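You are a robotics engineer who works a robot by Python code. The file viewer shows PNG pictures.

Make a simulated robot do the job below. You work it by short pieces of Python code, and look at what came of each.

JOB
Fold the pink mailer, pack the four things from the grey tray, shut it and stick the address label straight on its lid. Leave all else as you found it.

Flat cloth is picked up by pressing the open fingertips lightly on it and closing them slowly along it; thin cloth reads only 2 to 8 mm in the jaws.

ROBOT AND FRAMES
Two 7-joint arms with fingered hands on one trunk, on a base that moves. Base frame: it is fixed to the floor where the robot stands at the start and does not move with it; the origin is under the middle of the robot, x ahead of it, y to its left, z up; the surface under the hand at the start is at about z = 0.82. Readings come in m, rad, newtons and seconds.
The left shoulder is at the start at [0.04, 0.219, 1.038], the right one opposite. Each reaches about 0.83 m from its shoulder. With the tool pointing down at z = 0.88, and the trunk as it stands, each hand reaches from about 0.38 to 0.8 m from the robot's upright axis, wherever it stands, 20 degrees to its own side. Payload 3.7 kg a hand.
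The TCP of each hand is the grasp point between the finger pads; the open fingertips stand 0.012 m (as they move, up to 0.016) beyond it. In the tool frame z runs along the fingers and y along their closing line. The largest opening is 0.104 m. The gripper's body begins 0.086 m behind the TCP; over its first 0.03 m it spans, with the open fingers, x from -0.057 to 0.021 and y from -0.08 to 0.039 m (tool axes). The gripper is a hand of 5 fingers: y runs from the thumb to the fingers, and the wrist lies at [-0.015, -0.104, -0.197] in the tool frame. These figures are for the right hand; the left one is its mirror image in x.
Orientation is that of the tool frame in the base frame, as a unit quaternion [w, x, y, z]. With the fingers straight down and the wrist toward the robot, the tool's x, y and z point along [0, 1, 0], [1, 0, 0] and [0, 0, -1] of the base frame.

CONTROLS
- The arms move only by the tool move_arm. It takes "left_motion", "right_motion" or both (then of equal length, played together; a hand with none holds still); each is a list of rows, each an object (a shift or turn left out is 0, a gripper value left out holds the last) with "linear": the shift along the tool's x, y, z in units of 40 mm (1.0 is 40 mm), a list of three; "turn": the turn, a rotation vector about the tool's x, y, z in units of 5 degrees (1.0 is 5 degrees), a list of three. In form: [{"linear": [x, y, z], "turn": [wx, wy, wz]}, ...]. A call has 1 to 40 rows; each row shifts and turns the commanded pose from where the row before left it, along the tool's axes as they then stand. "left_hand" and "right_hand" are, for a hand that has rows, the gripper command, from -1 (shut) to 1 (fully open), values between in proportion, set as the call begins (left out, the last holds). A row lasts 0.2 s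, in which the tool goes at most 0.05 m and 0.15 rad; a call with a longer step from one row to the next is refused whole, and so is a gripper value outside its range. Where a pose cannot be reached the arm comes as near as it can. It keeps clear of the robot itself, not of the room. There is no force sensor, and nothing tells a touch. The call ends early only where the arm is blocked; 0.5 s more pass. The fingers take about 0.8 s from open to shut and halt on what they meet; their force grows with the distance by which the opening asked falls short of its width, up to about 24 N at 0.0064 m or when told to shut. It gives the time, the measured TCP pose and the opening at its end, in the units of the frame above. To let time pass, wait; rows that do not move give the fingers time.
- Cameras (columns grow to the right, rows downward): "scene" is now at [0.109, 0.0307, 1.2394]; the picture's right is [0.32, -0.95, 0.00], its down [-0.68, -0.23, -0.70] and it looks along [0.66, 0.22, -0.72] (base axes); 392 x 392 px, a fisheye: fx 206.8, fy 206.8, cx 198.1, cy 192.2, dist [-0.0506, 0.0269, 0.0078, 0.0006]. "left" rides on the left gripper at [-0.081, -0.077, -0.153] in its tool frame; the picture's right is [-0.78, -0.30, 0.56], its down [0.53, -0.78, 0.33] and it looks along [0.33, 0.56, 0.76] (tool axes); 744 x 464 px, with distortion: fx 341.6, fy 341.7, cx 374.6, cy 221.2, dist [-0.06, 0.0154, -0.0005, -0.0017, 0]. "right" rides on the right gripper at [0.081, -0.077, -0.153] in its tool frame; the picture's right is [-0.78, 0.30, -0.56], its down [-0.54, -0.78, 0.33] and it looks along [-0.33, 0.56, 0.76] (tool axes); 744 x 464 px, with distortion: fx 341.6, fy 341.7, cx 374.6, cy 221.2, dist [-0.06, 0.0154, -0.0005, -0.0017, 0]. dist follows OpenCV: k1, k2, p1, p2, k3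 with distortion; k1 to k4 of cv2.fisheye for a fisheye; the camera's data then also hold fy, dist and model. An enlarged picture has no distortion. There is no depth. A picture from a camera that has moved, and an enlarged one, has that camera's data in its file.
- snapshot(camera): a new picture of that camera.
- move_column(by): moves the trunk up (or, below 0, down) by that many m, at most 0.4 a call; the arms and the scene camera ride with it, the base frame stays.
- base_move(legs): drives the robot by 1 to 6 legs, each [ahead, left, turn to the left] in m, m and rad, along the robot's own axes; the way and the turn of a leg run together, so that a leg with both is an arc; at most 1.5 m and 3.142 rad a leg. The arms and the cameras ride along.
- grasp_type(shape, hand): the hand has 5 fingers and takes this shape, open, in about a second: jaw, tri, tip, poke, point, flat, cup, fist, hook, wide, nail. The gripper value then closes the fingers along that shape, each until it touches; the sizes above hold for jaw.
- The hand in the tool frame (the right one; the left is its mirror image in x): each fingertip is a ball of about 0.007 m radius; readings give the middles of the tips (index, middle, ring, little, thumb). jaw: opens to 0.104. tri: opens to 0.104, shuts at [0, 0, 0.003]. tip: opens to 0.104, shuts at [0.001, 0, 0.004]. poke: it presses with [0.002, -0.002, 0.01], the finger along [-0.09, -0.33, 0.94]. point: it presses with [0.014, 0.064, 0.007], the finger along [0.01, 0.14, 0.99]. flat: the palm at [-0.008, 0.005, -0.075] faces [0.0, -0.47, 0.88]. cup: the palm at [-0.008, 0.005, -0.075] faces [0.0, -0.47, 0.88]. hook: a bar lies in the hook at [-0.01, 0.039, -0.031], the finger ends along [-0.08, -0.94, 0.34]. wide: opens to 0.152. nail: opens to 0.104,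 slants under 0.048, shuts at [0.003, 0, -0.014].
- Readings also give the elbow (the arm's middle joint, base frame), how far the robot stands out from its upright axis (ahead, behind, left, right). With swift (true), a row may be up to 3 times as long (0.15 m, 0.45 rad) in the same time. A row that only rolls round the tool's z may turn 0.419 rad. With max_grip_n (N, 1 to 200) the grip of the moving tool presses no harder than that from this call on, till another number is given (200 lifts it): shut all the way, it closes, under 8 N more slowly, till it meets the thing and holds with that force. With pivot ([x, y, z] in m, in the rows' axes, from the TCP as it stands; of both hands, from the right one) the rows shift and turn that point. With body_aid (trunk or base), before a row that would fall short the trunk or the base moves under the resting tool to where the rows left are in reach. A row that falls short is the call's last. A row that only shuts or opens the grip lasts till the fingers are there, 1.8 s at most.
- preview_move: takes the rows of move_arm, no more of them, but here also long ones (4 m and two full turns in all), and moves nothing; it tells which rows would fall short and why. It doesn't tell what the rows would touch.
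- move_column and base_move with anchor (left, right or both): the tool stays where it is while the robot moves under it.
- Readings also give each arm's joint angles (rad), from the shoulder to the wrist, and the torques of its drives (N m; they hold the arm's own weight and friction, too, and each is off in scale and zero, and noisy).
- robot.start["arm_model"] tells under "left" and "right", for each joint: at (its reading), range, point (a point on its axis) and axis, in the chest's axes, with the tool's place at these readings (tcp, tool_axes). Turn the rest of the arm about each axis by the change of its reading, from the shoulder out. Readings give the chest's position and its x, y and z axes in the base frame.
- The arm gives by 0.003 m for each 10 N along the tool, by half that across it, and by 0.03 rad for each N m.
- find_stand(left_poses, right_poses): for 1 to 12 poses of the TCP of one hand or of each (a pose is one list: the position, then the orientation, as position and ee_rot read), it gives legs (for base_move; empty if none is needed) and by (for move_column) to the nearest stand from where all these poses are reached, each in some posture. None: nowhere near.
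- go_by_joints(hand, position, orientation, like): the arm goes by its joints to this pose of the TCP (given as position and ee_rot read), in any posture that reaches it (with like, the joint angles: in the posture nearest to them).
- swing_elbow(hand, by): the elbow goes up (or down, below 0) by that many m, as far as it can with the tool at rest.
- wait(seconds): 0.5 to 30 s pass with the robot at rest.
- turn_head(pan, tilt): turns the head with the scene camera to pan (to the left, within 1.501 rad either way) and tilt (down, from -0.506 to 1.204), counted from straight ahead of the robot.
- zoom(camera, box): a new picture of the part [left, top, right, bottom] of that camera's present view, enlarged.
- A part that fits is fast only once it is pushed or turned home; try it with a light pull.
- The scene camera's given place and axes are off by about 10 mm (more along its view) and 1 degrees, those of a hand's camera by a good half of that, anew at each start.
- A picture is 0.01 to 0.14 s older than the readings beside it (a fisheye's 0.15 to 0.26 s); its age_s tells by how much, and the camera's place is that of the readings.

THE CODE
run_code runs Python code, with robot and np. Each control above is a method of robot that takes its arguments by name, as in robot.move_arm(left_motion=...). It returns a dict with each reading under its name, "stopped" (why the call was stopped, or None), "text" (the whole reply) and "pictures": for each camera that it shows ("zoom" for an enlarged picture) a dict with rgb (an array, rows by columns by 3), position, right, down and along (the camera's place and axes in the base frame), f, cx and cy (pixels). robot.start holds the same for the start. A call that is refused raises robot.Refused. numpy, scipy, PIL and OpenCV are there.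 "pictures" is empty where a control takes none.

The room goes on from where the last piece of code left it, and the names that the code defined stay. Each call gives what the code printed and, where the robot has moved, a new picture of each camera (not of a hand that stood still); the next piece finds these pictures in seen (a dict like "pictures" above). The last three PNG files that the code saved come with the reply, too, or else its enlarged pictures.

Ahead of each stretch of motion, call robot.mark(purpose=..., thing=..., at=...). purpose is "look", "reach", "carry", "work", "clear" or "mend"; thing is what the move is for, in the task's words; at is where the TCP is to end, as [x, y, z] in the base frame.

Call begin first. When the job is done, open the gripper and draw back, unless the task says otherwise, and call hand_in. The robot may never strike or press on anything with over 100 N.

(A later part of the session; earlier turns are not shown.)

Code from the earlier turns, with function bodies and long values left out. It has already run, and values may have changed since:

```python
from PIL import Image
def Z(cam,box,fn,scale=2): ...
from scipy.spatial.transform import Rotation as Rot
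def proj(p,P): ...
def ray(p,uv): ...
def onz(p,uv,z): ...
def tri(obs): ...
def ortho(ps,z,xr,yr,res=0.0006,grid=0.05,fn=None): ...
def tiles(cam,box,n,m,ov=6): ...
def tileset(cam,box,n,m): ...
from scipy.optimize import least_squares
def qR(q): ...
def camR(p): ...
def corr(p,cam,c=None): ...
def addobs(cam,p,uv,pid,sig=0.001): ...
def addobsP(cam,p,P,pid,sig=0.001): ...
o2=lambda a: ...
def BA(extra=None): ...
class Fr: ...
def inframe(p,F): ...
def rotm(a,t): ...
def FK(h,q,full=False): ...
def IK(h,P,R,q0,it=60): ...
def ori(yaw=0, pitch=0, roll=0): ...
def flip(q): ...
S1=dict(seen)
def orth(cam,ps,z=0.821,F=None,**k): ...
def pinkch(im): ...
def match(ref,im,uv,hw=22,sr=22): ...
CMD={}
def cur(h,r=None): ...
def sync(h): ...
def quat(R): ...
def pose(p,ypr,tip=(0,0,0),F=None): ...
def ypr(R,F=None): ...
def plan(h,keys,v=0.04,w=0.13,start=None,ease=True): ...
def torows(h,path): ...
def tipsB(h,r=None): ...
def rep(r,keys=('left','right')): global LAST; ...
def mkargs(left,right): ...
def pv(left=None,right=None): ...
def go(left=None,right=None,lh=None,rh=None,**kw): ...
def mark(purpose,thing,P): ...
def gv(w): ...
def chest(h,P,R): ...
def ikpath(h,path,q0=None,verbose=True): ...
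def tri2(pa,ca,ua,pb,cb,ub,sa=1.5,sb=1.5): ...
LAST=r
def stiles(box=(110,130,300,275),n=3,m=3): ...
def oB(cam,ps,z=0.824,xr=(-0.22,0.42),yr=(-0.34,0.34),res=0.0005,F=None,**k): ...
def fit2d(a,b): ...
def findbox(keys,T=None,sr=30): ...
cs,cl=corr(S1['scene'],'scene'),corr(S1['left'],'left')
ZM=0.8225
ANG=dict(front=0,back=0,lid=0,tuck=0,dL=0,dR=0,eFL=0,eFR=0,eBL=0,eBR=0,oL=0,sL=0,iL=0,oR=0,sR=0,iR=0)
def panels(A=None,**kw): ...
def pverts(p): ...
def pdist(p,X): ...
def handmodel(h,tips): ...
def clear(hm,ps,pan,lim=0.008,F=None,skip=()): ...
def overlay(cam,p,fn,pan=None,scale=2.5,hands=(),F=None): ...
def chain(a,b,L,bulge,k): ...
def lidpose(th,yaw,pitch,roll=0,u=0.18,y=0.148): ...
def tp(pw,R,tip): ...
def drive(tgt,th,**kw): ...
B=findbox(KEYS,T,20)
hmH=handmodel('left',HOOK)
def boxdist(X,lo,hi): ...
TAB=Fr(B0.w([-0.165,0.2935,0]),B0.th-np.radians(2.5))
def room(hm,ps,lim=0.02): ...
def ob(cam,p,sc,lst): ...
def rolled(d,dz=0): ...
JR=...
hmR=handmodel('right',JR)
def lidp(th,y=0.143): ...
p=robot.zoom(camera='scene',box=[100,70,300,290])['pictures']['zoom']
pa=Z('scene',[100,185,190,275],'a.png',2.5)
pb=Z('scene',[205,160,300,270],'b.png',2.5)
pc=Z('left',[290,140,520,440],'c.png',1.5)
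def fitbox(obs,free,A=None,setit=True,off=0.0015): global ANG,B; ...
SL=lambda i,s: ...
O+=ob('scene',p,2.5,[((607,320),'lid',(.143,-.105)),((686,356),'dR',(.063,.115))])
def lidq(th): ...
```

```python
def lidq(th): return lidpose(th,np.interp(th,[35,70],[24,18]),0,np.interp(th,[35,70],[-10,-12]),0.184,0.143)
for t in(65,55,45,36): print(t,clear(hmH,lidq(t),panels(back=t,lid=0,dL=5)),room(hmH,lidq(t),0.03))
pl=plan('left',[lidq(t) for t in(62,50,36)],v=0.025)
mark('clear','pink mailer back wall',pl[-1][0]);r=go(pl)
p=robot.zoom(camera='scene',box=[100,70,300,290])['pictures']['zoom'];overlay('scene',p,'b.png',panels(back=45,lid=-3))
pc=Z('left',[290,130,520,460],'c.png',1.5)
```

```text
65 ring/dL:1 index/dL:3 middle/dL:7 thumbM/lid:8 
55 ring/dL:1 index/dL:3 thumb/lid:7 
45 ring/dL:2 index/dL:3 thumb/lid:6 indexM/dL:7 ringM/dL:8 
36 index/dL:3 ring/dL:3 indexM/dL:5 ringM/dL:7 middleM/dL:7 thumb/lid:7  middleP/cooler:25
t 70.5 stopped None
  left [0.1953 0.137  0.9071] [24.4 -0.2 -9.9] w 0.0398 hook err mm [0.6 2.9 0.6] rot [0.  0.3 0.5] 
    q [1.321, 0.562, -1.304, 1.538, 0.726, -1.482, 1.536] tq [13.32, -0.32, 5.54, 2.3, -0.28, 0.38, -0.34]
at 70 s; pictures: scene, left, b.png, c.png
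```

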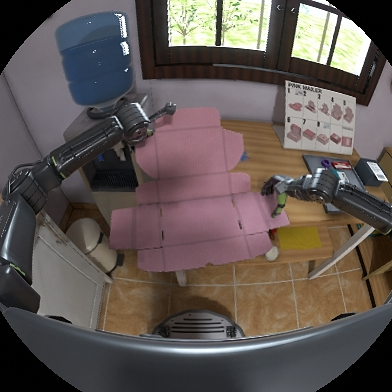

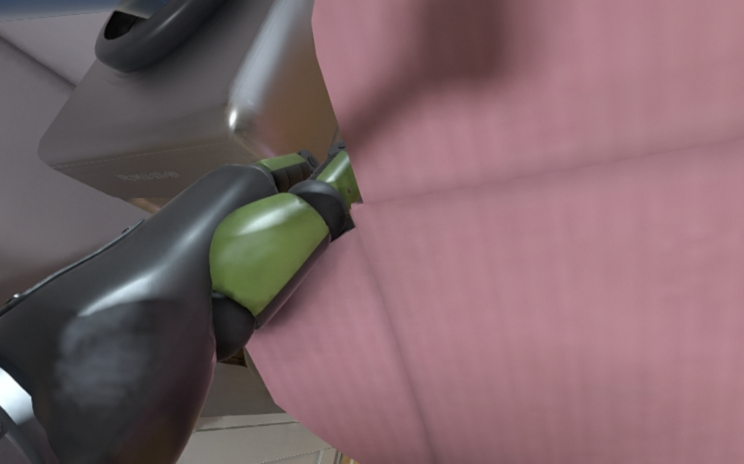

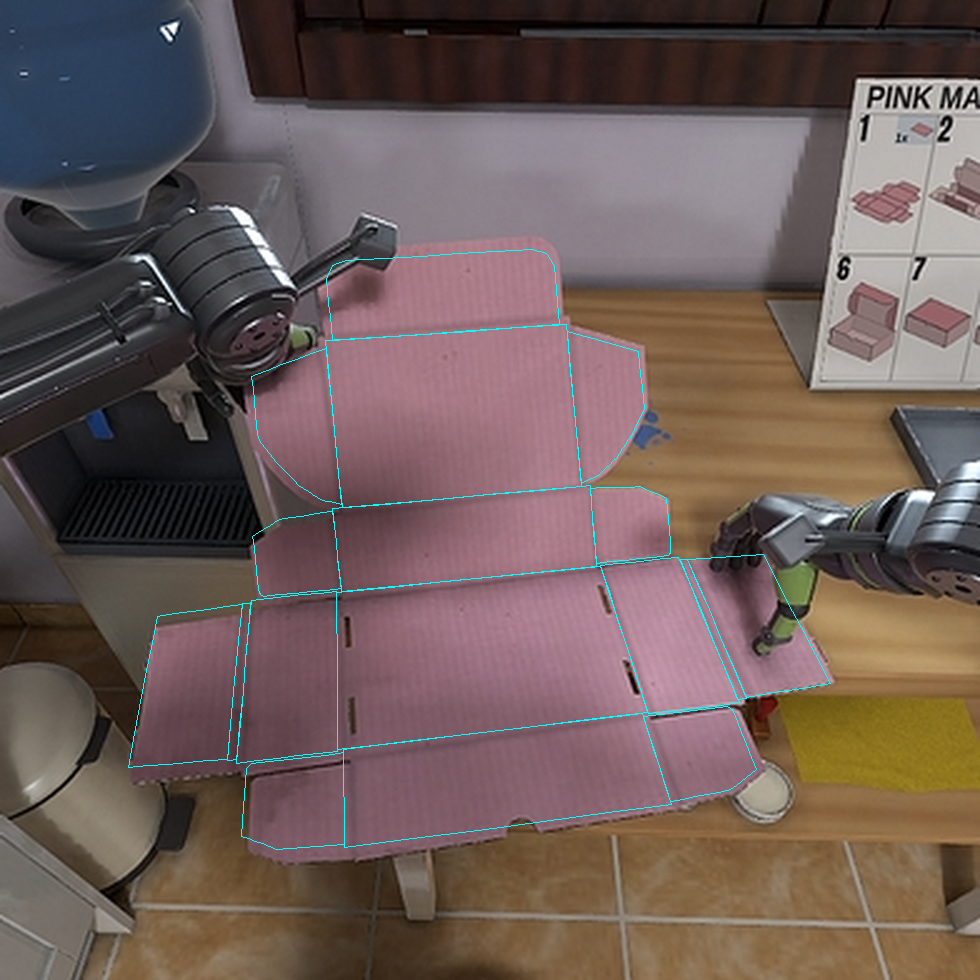

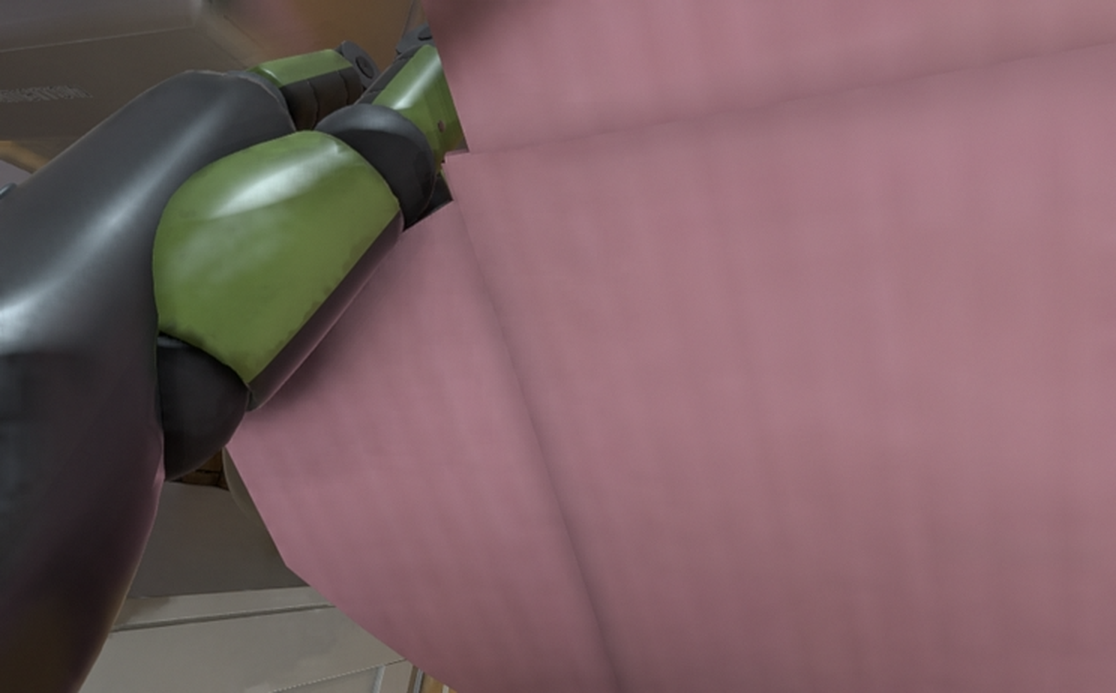

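```python
O=ob('scene',p,2.5,[((131,783),'iL',(.07,-.068)),((155,626),'iL',(.07,.068)),((833,684),'iR',(.07,-.068)),((244,851),'eFL',(.069,.055)),((765,773),'eFR',(.069,.055)),((349,617),'floor',SL(0,1)),((350,647),'floor',SL(1,1)),((353,698),'floor',SL(2,1)),((354,734),'floor',SL(3,1)),((603,586),'floor',SL(0,-1)),((637,694),'floor',SL(3,-1)),((646,346),'dR',(.063,.115)),((565,315),'lid',(.143,-.105)),((250,545),'eBL',(.069,.055)),((671,497),'eBR',(.069,.055))])
O+=ob('left',pc,1.5,[((443,157),'lid',(.143,.105)),((286,563),'dL',(.063,.063))])
ANG['back']=50
fitbox(O,['x','y','th','z','back','lid','dL'])
print(clear(hmH,cur('left'),panels(),0.02));print(TAB.l(B.o),np.degrees(B.th-TAB.th));print(tipsB('right'));rep(LAST,['right'])
def touch(hm,ps,pan,keys,d,gap=0.0):
    d=B.R@np.array(d,float)/np.linalg.norm(d);P=ps[0]-d*0.03
    for i in range(40):
        X=B.l(P+hm[0]@ps[1].T);m=min((pdist(pan[k],X)-hm[1]).min() for k in keys)-gap
        if m<0.0002: break
        P=P+d*m
    return (P,ps[1])
def lidf(th):
    u=np.interp(th,[0,60,95,135,175],[0.185,0.184,0.176,0.170,0.115]);y=np.interp(th,[135,168],[0.143,0.065])
    ps=lidpose(th,np.interp(th,[40,85,115,140],[24,18,4,-5]),np.interp(th,[85,140,175],[0,-20,-12]),np.interp(th,[0,85,115],[-10,-12,-4]),u,y)
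    if th>125:
        a=np.radians(th);ps=touch(hmH,ps,panels(back=th,lid=2,dL=12),['lid','dL','tuck'],[-np.sin(a),0,np.cos(a)])
    return ps
for th in(55,70,90,110,130,140,150,160,170,174): print(th,B.l(lidf(th)[0]),clear(hmH,lidf(th),panels(back=th,lid=2,dL=12),0.008),room(hmH,lidf(th)))
pl=plan('left',[lidf(t) for t in(52,65,80,95,110,125,138,150,160,168,174)],v=0.026);pv(pl)
```

```text
{'x': -7.5, 'y': -2.7, 'th': 1.2, 'z': 2.0, 'back': 48.4, 'lid': -0.6, 'dL': 8.5} res [1.5 0.2 3.4 1.9 2.1 1.1 1.  1.1 0.9 1.6 0.6 1.6 6.4 0.4 2.  1.  0.5]
thumbP/dL:-5 thumbM/dL:1 thumbP/lid:7 thumbM/lid:10 palm/dL:11 ringP/dL:12 thumbP/tuck:13
[ 0.011  -0.1374  0.    ] 9.801397102693798
[[ 0.0535 -0.2159  0.8326]
 [ 0.0535 -0.2325  0.8304]
 [ 0.055  -0.2492  0.8324]
 [ 0.0541 -0.2656  0.8429]
 [-0.0317 -0.22    0.8324]]
t 70.5 stopped None
  right [ 0.0122 -0.2216  0.8345] [-0.8  1.8  8. ] w 0.0687 jaw err mm [ 0.9 -1.2  3.5] rot [-0.  -0.8  0. ] 
    q [1.054, 1.112, -1.323, 2.039, 0.81, -0.934, 0.993] tq [7.4, 3.29, 4.98, 2.11, 0.33, 0.47, 0.14]
55 [0.1534 0.1348 0.951 ] thumbM/lid:7 thumbM/dL:7 thumb/lid:8 
70 [0.1107 0.1359 0.9729] thumbM/lid:7 
90 [0.048  0.1386 0.9834] ring/dL:8 
110 [-0.014   0.1456  0.9775]  
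130 [-0.0739  0.1509  0.9459] middle/dL:0 index/dL:1 
140 [-0.0862  0.1414  0.925 ] middle/dL:0 index/dL:2 
150 [-0.0876  0.1178  0.8992] middle/dL:0 index/dL:3 index/lid:3 
160 [-0.0849  0.0941  0.8751] middle/lid:0 middle/dL:1 index/lid:8 
170 [-0.0794  0.0752  0.8502] middle/lid:0 ring/lid:6 ring/dL:7 middleM/lid:7 
174 [-0.076   0.0752  0.8412] middle/lid:0 ring/lid:6 middleM/lid:7 ring/dL:7 
every row is in reach
left fingertips at the last pose, as now bent (base frame): [[0.123, 0.57, 0.851], [0.118, 0.587, 0.843], [0.106, 0.602, 0.849], [0.093, 0.617, 0.864], [0.159, 0.543, 0.875]]
at 70 s; pictures: scene
```

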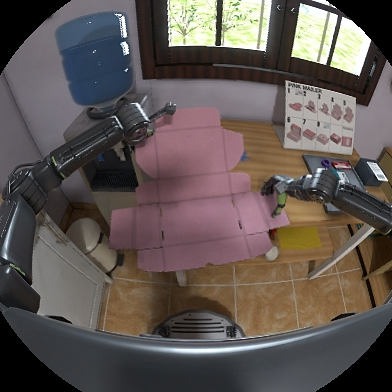

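```python
def lidf(th):
    u=np.interp(th,[0,60,95,135,175],[0.185,0.184,0.176,0.170,0.10]);y=np.interp(th,[135,168],[0.143,0.06])
    ps=lidpose(th,np.interp(th,[40,85,115,140],[24,18,4,-5]),np.interp(th,[85,140,175],[0,-20,-12]),np.interp(th,[0,85,115],[-10,-12,-4]),u,y)
    if th>125:
        a=np.radians(th);ps=touch(hmH,ps,panels(back=th,lid=2,dL=12),['lid','dL','tuck'],[-np.sin(a),0,np.cos(a)])
    return ps
pr=plan('right',[(CMD['right'][0]-[0,0,0.007],CMD['right'][1])],v=0.004)
pl=plan('left',[lidf(t) for t in(54,65,80,95,110,120,130)],v=0.026)
mark('work','pink mailer back wall',pl[-1][0]);r=go(pl,pr);print(tipsB('right'),r['right_fingertips'])
p=robot.zoom(camera='scene',box=[100,70,300,290])['pictures']['zoom'];overlay('scene',p,'b.png',panels(back=128,lid=2,dL=12))
```

```text
t 74.3 stopped None
  left [-0.0736  0.1513  0.9458] [ -1.4 -16.3  -4. ] w 0.04 hook err mm [ 0.3  0.4 -0.1] rot [ 0.  -0.1 -0. ] 
    q [1.415, 0.848, -1.286, 2.41, 1.255, -1.73, 1.649] tq [9.38, 1.32, 5.18, 0.22, -0.5, 0.04, -0.14]
  right [ 0.0121 -0.2213  0.835 ] [-1.1  1.7  7.8] w 0.0715 jaw err mm [ 0.8 -0.9 11. ] rot [-0.2 -0.7 -0.3] 
    q [1.045, 1.103, -1.325, 2.026, 0.799, -0.929, 0.997] tq [2.81, 2.31, 1.13, 0.55, 0.53, -0.19, -0.12]
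[[ 0.0535 -0.2159  0.833 ]
 [ 0.0533 -0.2325  0.8309]
 [ 0.0547 -0.2492  0.8329]
 [ 0.0538 -0.2655  0.8435]
 [-0.031  -0.2209  0.8299]] [[0.0057, 0.0412, 0.004], [-0.011, 0.0413, 0.0039], [-0.0273, 0.0431, -0.0004], [-0.042, 0.0428, -0.0131], [-0.001, -0.0432, 0.0037]]
at 74 s; pictures: scene, right, left, b.png
```

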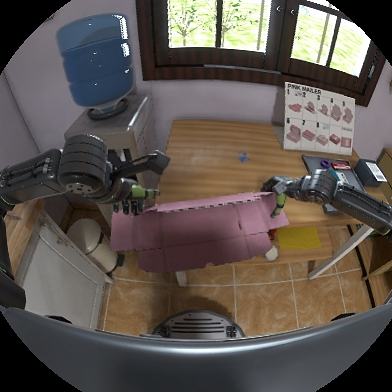

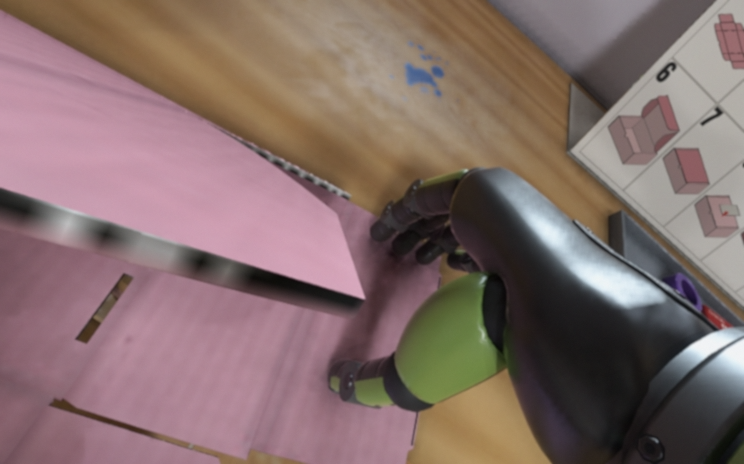

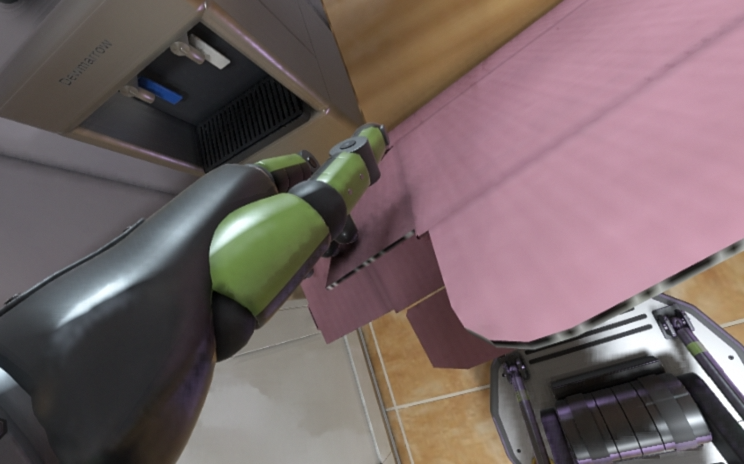

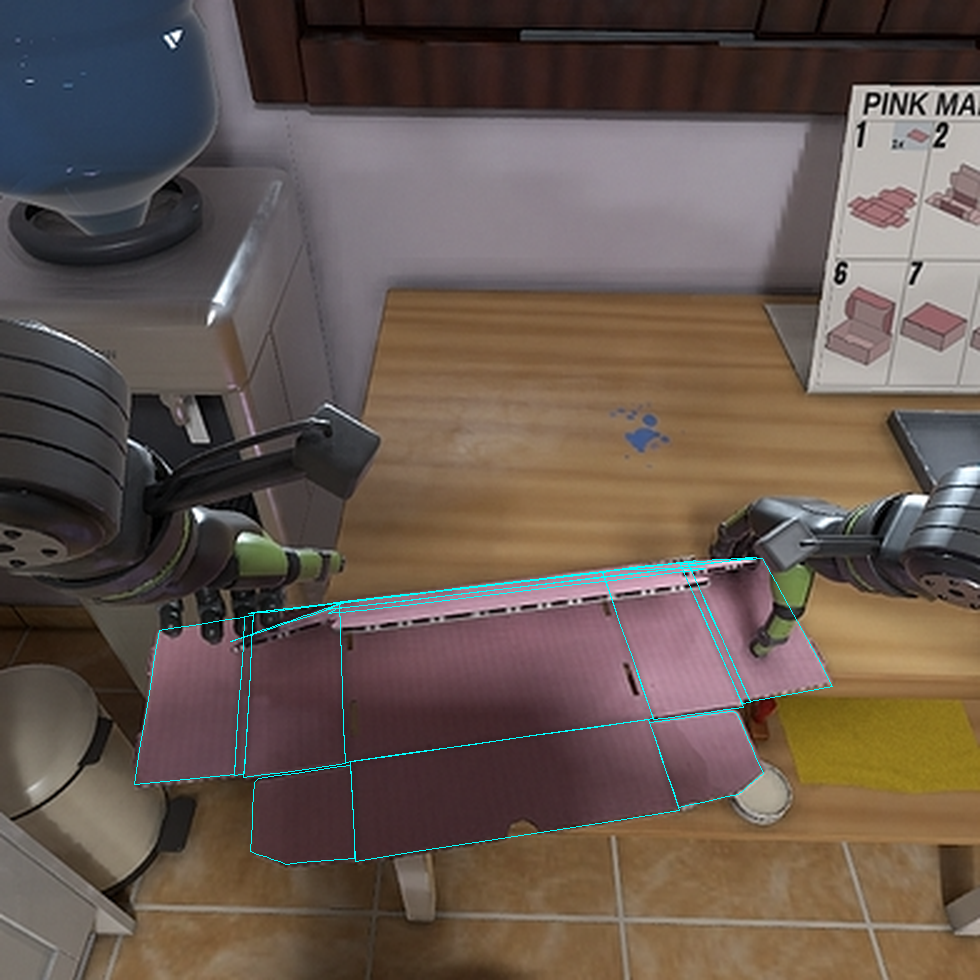

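```python
pl=plan('left',[lidf(t) for t in(140,150,160,168,175)],v=0.022)
pl=pl+[pl[-1]]*6
mark('work','pink mailer back wall',pl[-1][0]);r=go(pl)
p=robot.zoom(camera='scene',box=[100,70,300,290])['pictures']['zoom'];overlay('scene',p,'b.png',panels(back=174,lid=2,dL=5))
```

```text
t 77.6 stopped None
  left [-0.0604  0.0707  0.8483] [-4.5 -9.4 -3.9] w 0.04 hook err mm [-0.4  0.6 10.1] rot [-0.1 -2.6  0.5] 
    q [1.244, 0.565, -1.545, 2.257, 0.777, -1.653, 1.747] tq [5.45, 2.17, 0.7, -1.11, 0.49, 0.76, -0.21]
at 78 s; pictures: scene, left, b.png
```

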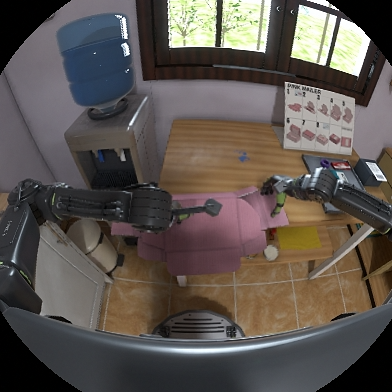

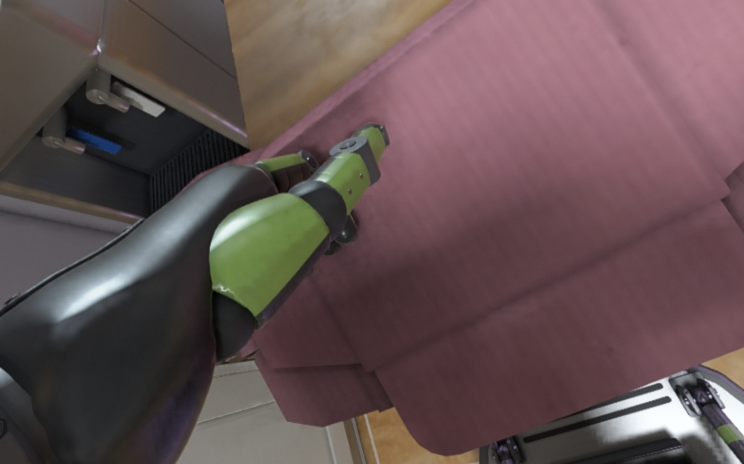

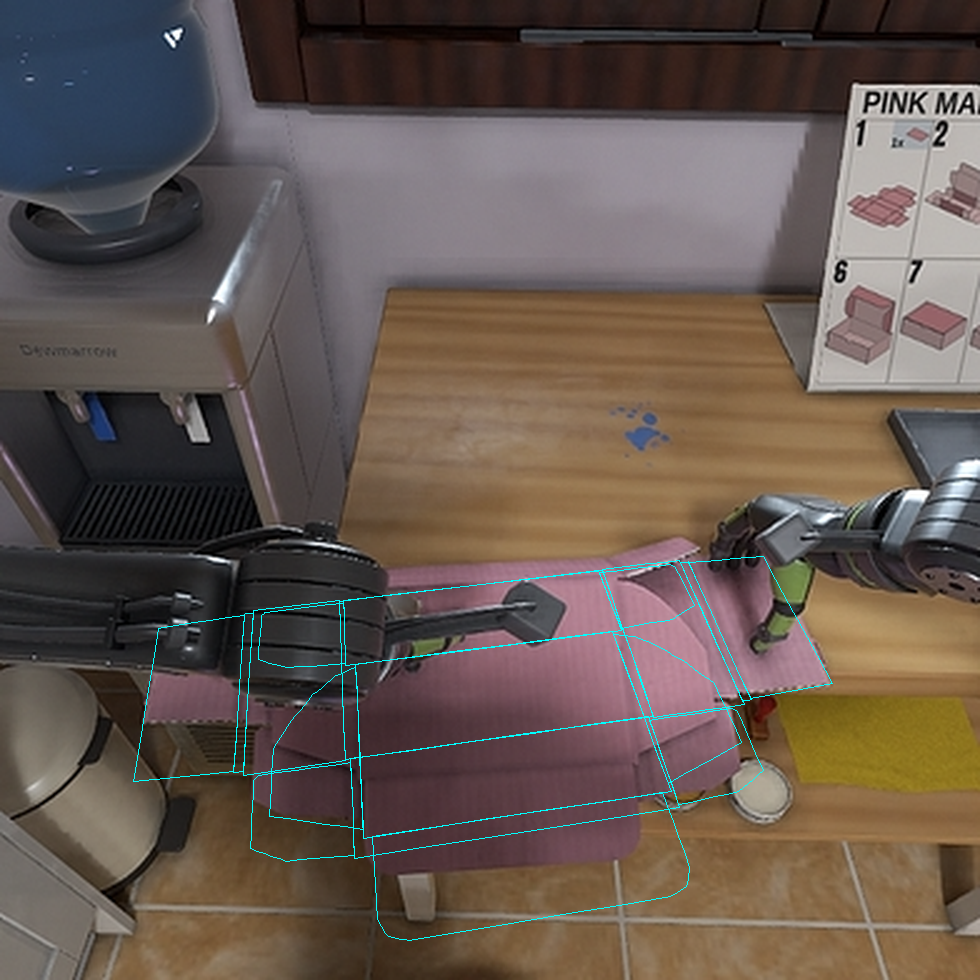

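```python
pa=Z('scene',[100,175,200,275],'a.png',2.5);pb=Z('scene',[195,170,300,280],'b.png',2.5);pc=robot.snapshot(camera='right')['pictures']['right'];Image.fromarray(pc['rgb']).resize((1116,696)).save('c.png')
```

```text
at 78 s; pictures: a.png, b.png, c.png
```

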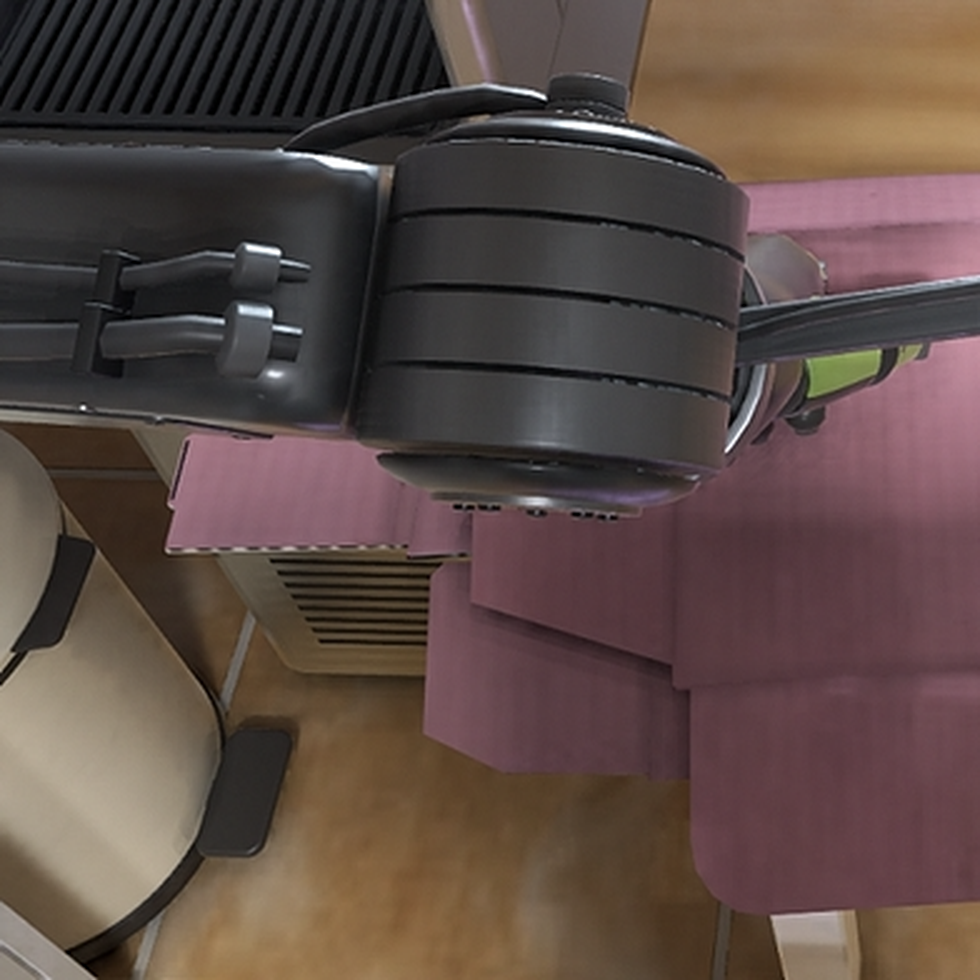

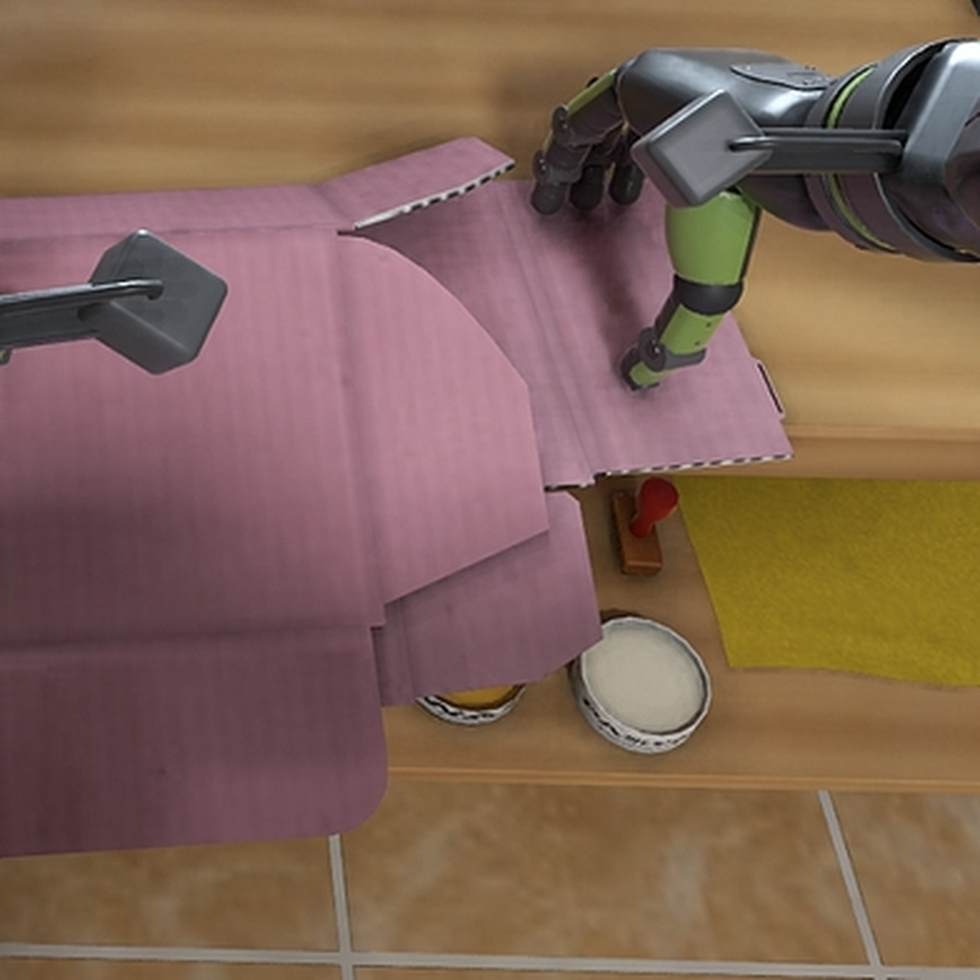

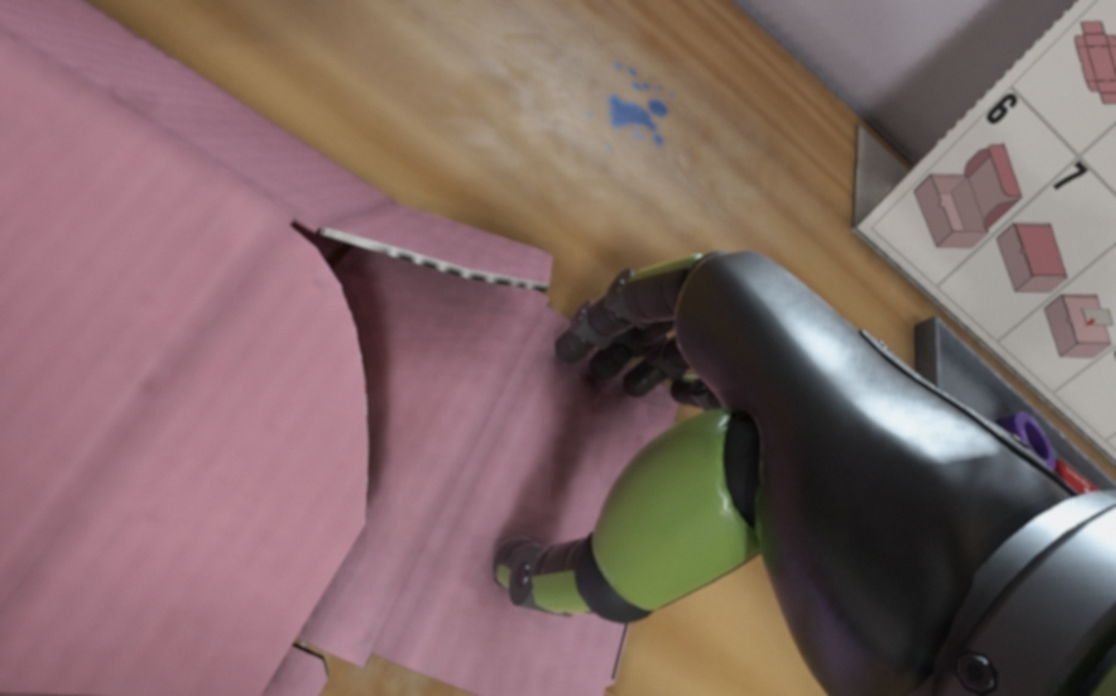

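```python
Bk=B
B=Fr(Bk.w([0.02,0.003,0]),Bk.th-np.radians(5))
pl=plan('left',[(CMD['left'][0]+[0,0,0.018],CMD['left'][1],0.007)]+[lidf(t) for t in(158,148,138,125,112,100)],v=0.022)
pv(pl)
mark('clear','pink mailer lid',pl[-1][0]);r=go(pl)
p=robot.zoom(camera='scene',box=[100,70,300,290])['pictures']['zoom'];overlay('scene',p,'b.png',panels(back=90,lid=15,dL=10))
```

```text
every row is in reach
left fingertips at the last pose, as now bent (base frame): [[0.195, 0.696, 0.998], [0.188, 0.712, 0.988], [0.173, 0.724, 0.992], [0.155, 0.736, 1.005], [0.232, 0.675, 1.026]]
t 82.3 stopped None
  left [0.0151 0.1421 0.9832] [11.2 -5.4 -7.7] w 0.04 hook err mm [-1.   0.1  0.4] rot [0.3 0.  0.1] 
    q [1.494, 0.805, -1.292, 2.128, 1.087, -1.656, 1.548] tq [12.09, 1.65, 6.45, 0.18, -0.77, 0.15, -0.2]
at 82 s; pictures: scene, left, b.png
```

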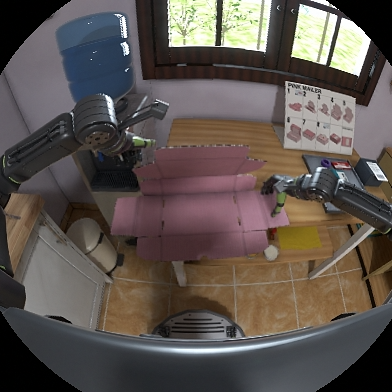

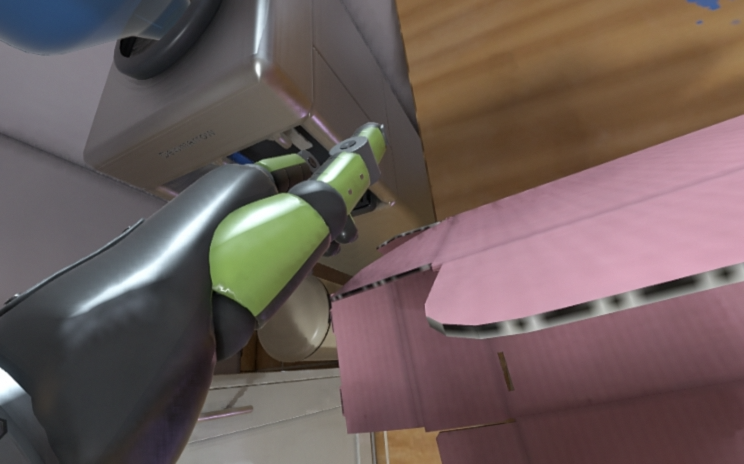

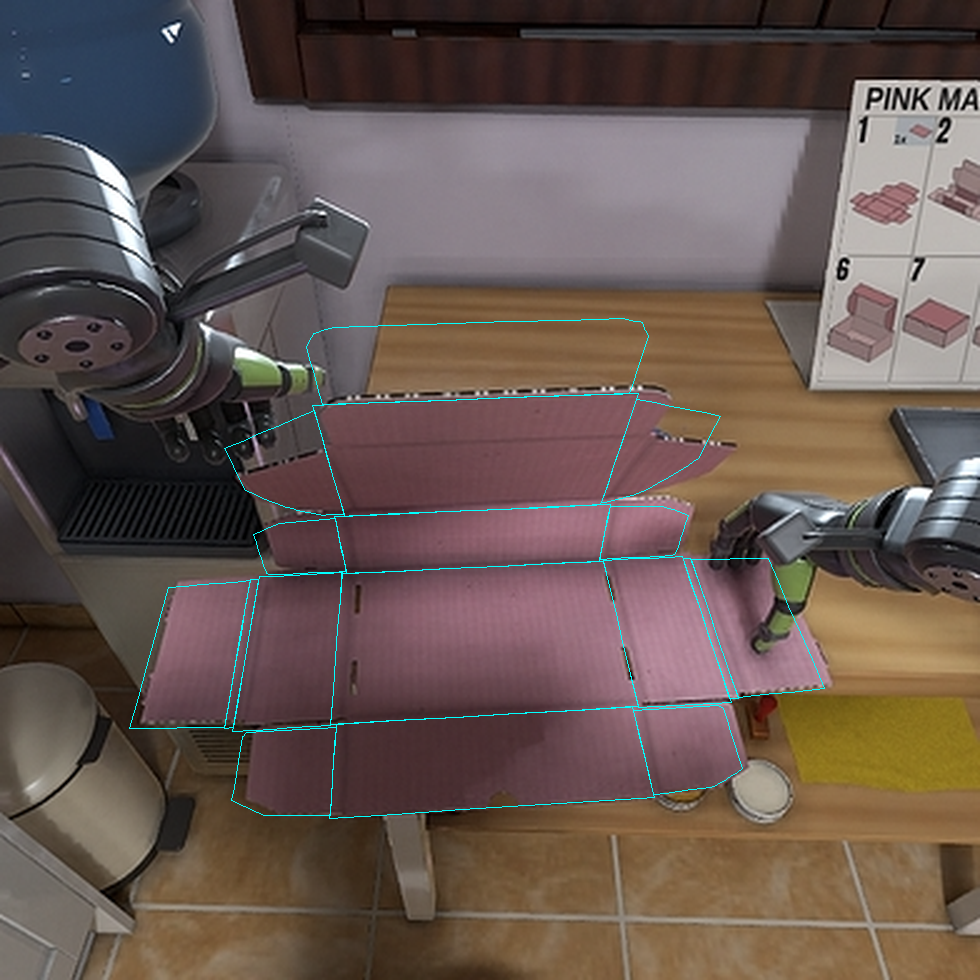

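```python
pa=Z('scene',[105,155,205,265],'a.png',2.5);pb=Z('scene',[195,140,295,260],'b.png',2.5);pc=Z('left',[310,190,530,460],'c.png',1.5)
```

```text
at 82 s; pictures: a.png, b.png, c.png
```

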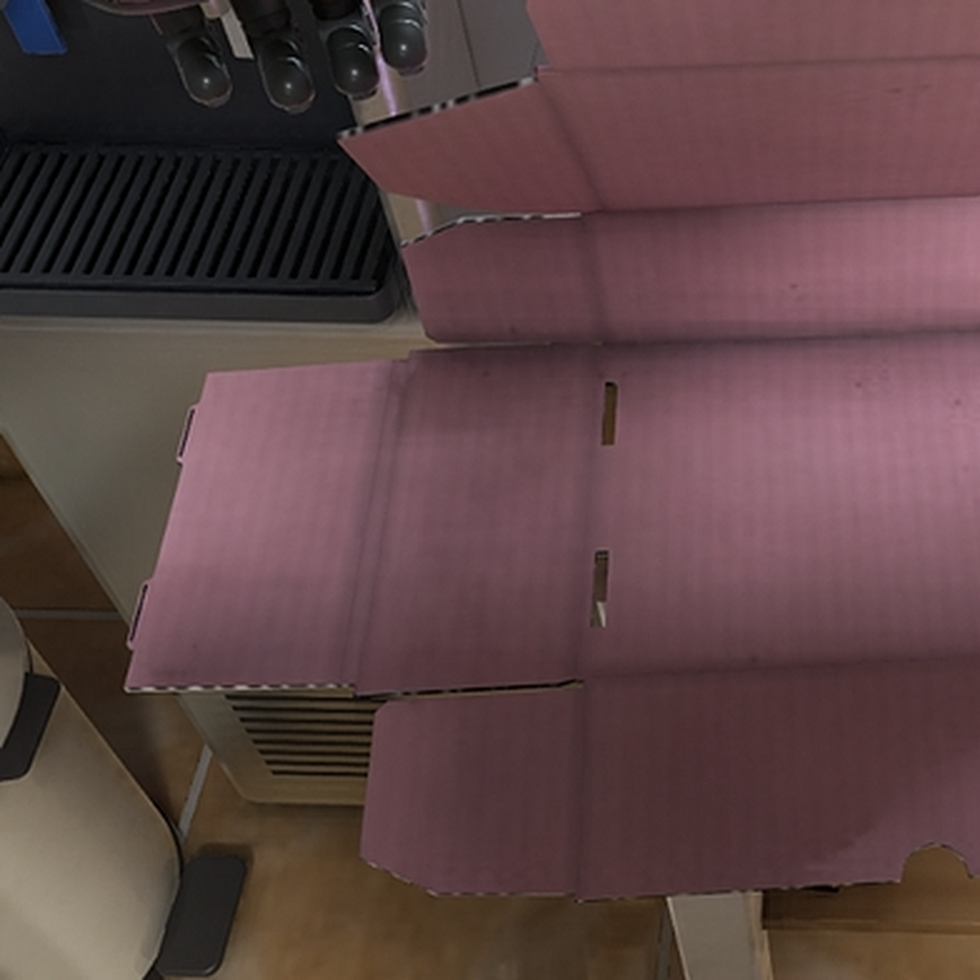

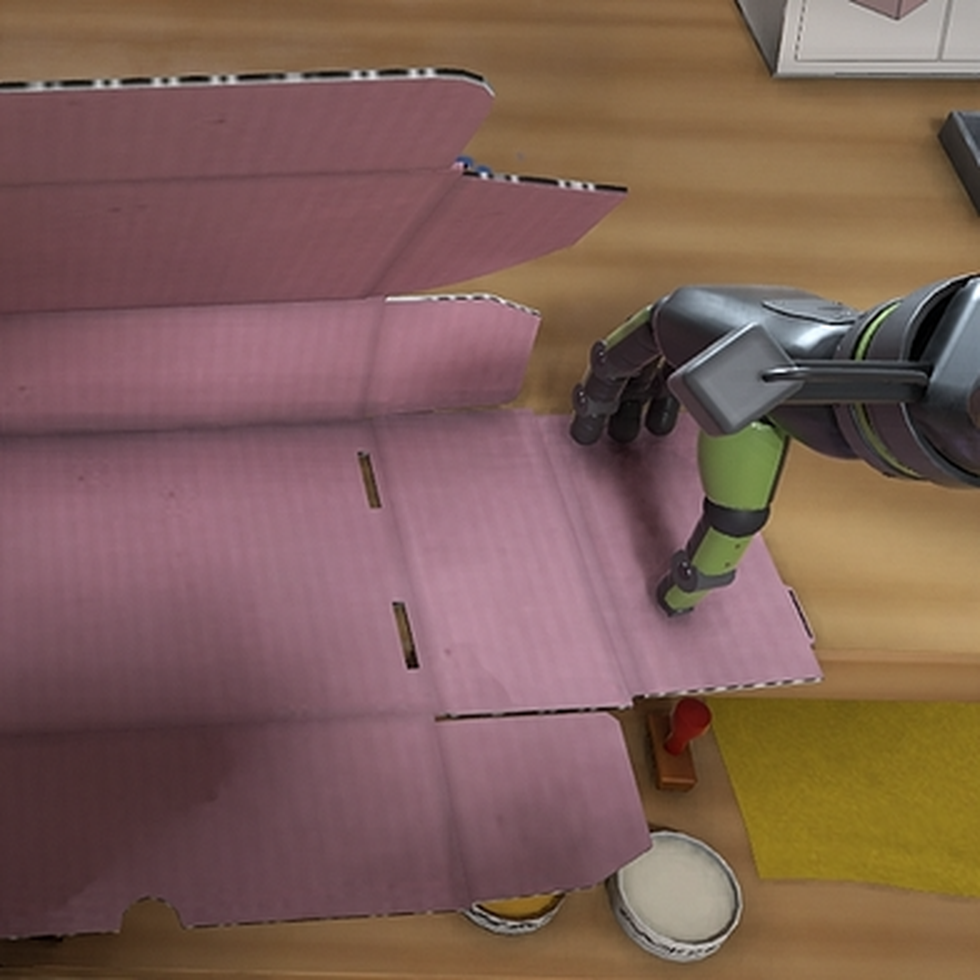

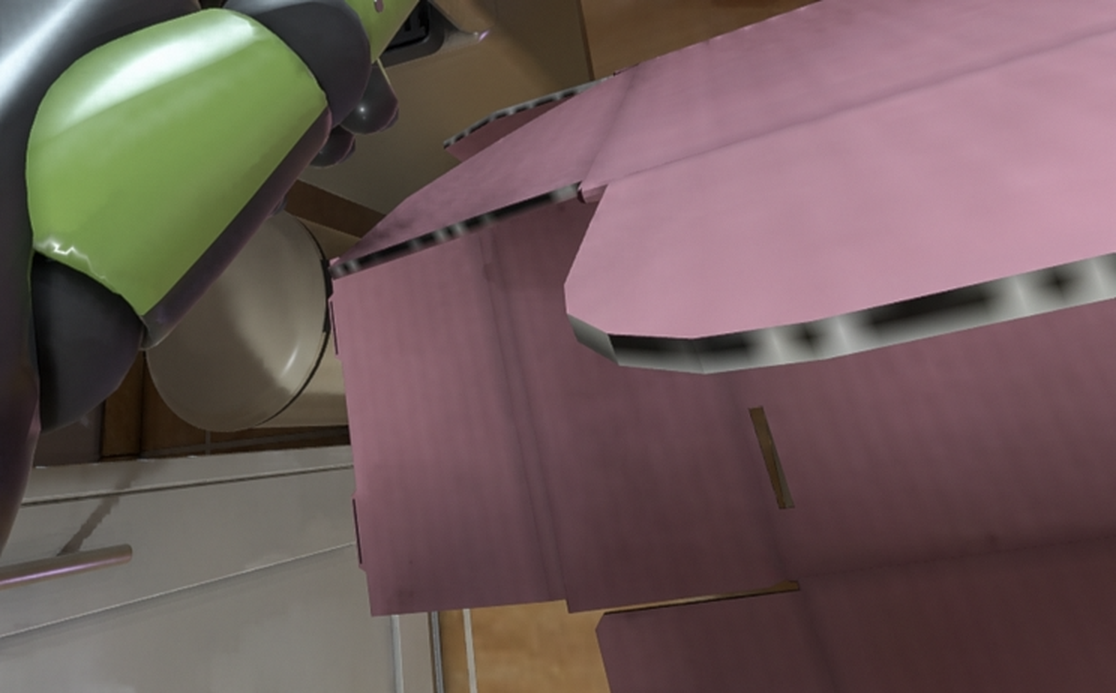

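```python
O=ob('scene',pa,2.5,[((611,381),'floor',SL(0,1)),((608,445),'floor',SL(1,1)),((602,550),'floor',SL(2,1)),((598,627),'floor',SL(3,1)),((207,373),'iL',(.07,.068)),((126,687),'iL',(.07,-.068)),((360,856),'eFL',(.069,.055)),((401,246),'eBL',(.069,.055)),((578,899),'front',(.072,.113)),((338,140),'dL',(.063,.115)),((537,70),'lid',(.143,.105))])
O+=ob('scene',pb,2.5,[((364,451),'floor',SL(0,-1)),((376,507),'floor',SL(1,-1)),((398,602),'floor',SL(2,-1)),((413,668),'floor',SL(3,-1)),((823,678),'iR',(.07,-.068)),((540,317),'eBR',(.069,.055)),((651,847),'eFR',(.069,.055)),((627,192),'dR',(.063,.115)),((463,168),'lid',(.143,-.105)),((440,77),'tuck',(.067,-.081))])
O+=ob('left',pc,1.5,[((757,407),'floor',SL(2,1)),((787,508),'floor',SL(3,1)),((371,615),'iL',(.07,-.068)),((445,149),'eBL',(.069,.055)),((333,280),'dL',(.063,.115)),((583,203),'lid',(.143,.105)),((706,374),'tuck',(.067,.081))])
ANG.update(back=82,lid=35)
fitbox(O,['x','y','th','z','rx','ry','back','lid','tuck','dL','dR','eBL','eBR','front','oL'])
print(TAB.l(B.o),np.degrees(B.th-TAB.th));print(tipsB('right'));print({k:pverts(v).round(3).tolist() for k,v in panels().items() if k in('lid','tuck')})
```

```text
{'x': 3.6, 'y': -8.1, 'th': -0.2, 'z': -0.2, 'rx': -0.1, 'ry': -0.6, 'back': 88.1, 'lid': 29.7, 'tuck': 0.6, 'dL': 7.0, 'dR': -0.3, 'eBL': -4.8, 'eBR': -4.2, 'front': -7.7, 'oL': 0.1} res [0.7 0.5 1.  0.5 0.3 0.4 0.4 0.5 0.4 0.4 1.  0.5 0.1 0.3 0.1 0.7 0.9 0.3 0.  0.1 0.8 1.3 1.3 0.4 1.6 1.1 1.5 3.7]
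[ 0.0345 -0.1388  0.    ] 4.631934758784166
[[ 0.0508 -0.205   0.8337]
 [ 0.0535 -0.2217  0.8311]
 [ 0.0552 -0.238   0.8336]
 [ 0.0559 -0.2543  0.8442]
 [-0.0328 -0.218   0.831 ]]
{'lid': [[0.076, -0.105, 0.894], [0.009, -0.105, 1.021], [0.009, 0.105, 1.021], [0.076, 0.105, 0.894]], 'tuck': [[0.009, -0.099, 1.021], [-0.015, -0.099, 1.067], [-0.021, -0.093, 1.076], [-0.022, -0.081, 1.08], [-0.022, 0.081, 1.08], [-0.021, 0.093, 1.076], [-0.015, 0.099, 1.067], [0.009, 0.099, 1.021]]}
at 82 s; pictures: none, as the robot has not moved
```

```python
p=Z('scene',[0,170,130,320],'a.png',2.5)
Image.fromarray(S1['scene']['rgb'][170:320,0:130]).resize((780,900),Image.LANCZOS).save('b.png')
print('chest',B.l(LAST['chest position']),np.degrees(LAST['robot x, y, heading'][2]-B.th),B.l(LAST['left_elbow']))
ANG['back']=88
for roll in(-30,-36,-42):
    H=pose([0.006,-0.012,0.8265],(85,0.5,roll),JR[0]);print(roll,clear(hmR,H,panels(),0.012,skip=('floor',)))
for x,roll in((0.010,0),(0.012,4),(0.014,7)):
    H=pose([x,-0.012,0.8265],(90,0.5,roll),JR[0]);print(x,roll,B.l(H[0]+JR@H[1].T)[:,2])
    for b,l in((82,24),(79,21),(76,18),(74,16)): print('   ',b,l,clear(hmR,H,panels(back=b,lid=l),0.004,skip=('floor',)))
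```

```text
chest [-0.4538  0.0345  1.1339] -3.6211161496922735 [-0.155   0.4476  1.123 ]
-30 thumb/oR:12
-36 thumb/oR:12
-42 
0.01 0 [0.8265 0.8265 0.8307 0.8418 0.8265]
    82 24 wrist/dR:-31 wrist/lid:-9 palm/lid:-2 palm/dR:0
    79 21 wrist/dR:-15 wrist/lid:2
    76 18 wrist/dR:1
    74 16 
0.012 4 [0.8265 0.8253 0.8284 0.8384 0.8261]
    82 24 wrist/dR:-46 wrist/lid:-18 palm/lid:-11 palm/dR:-7 littleP/lid:1
    79 21 wrist/dR:-30 wrist/lid:-8 palm/lid:-2 palm/dR:1
    76 18 wrist/dR:-15 wrist/lid:3
    74 16 wrist/dR:-4
0.014 7 [0.8265 0.8245 0.8266 0.8358 0.8258]
    82 24 wrist/dR:-46 wrist/lid:-25 palm/lid:-18 palm/dR:-10 littleP/lid:-5 littleP/back:1 littleM/back:2
    79 21 wrist/dR:-42 wrist/lid:-16 palm/lid:-9 palm/dR:-6 littleP/lid:0 littleM/back:4 little/back:4
    76 18 wrist/dR:-27 wrist/lid:-5 palm/lid:-1 palm/dR:2
    74 16 wrist/dR:-17 wrist/lid:2
at 82 s; pictures: a.png, b.png
```

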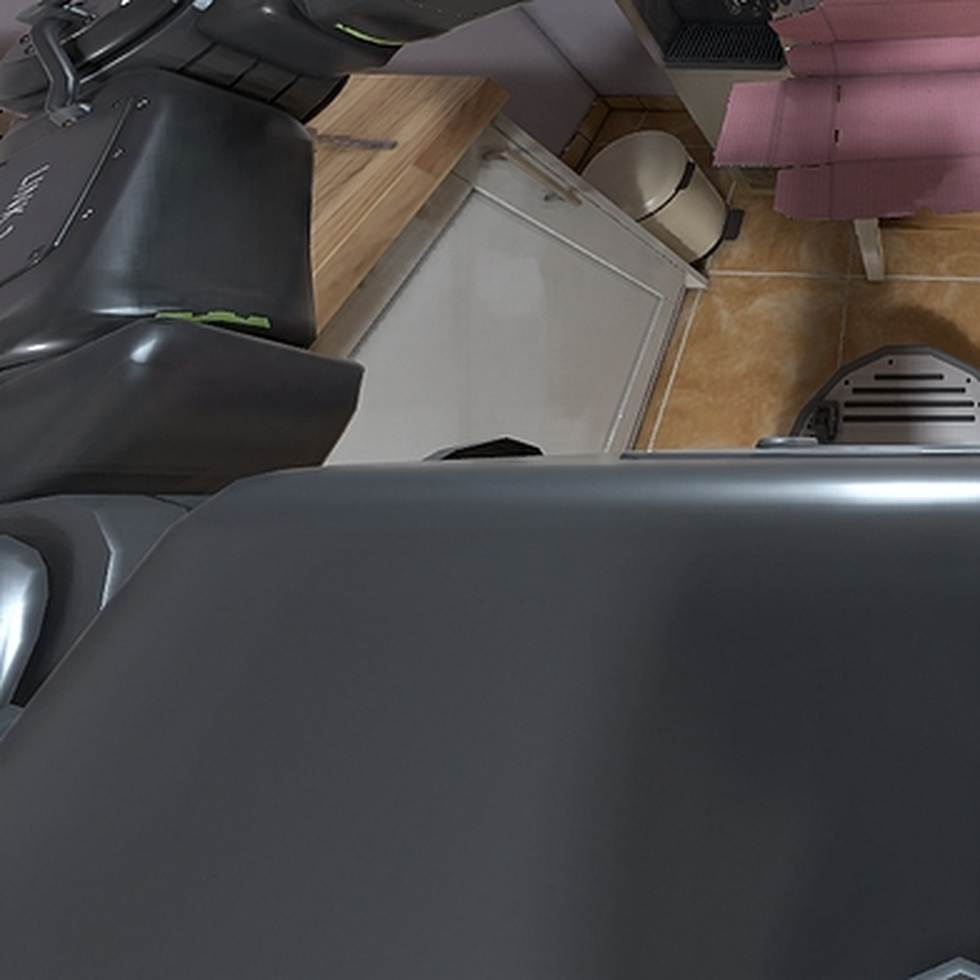

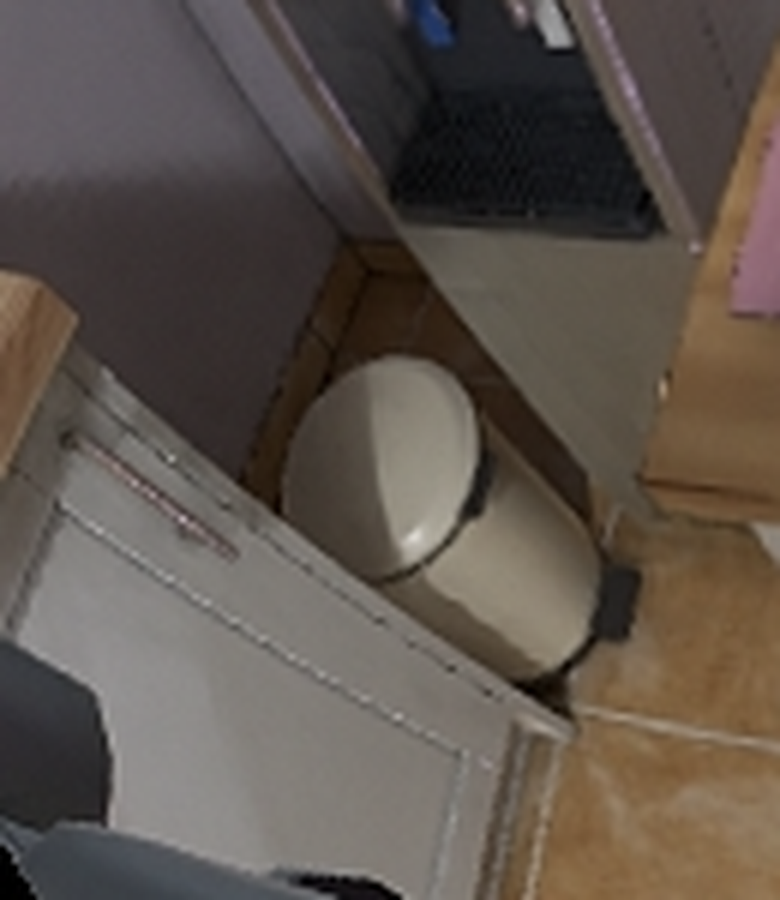

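```python
for n,a,b in[('top',(489,76),(38,276)),('under',(509,97),(78,322)),('foot',(710,283),(574,732))]:
    X,e=tri([(corr(p,'scene'),np.array(a)/2.5),(cs,(b[0]/6-.5,170+b[1]/6-.5))]);print(n,B.l(X),TAB.l(X),e)
print(B.l(onz(corr(p,'scene'),(312/2.5,265/2.5),0.9)),B.l(onz(corr(p,'scene'),(489/2.5,76/2.5),0.9)))
```

```text
top [0.0247 0.5313 0.9133] [0.0162 0.3928 0.9133] [0.0023629600601959982, 0.0023629600601958465]
under [0.0239 0.5354 0.87  ] [0.0151 0.3968 0.87  ] [0.0011256904838173431, 0.0011256904838173238]
foot [0.0108 0.5521 0.0532] [0.0007 0.4124 0.0532] [0.004542970085612115, 0.0045429700856118955]
[-0.1936  0.5741  0.9   ] [0.0341 0.5443 0.9   ]
at 82 s; pictures: none, as the robot has not moved
```

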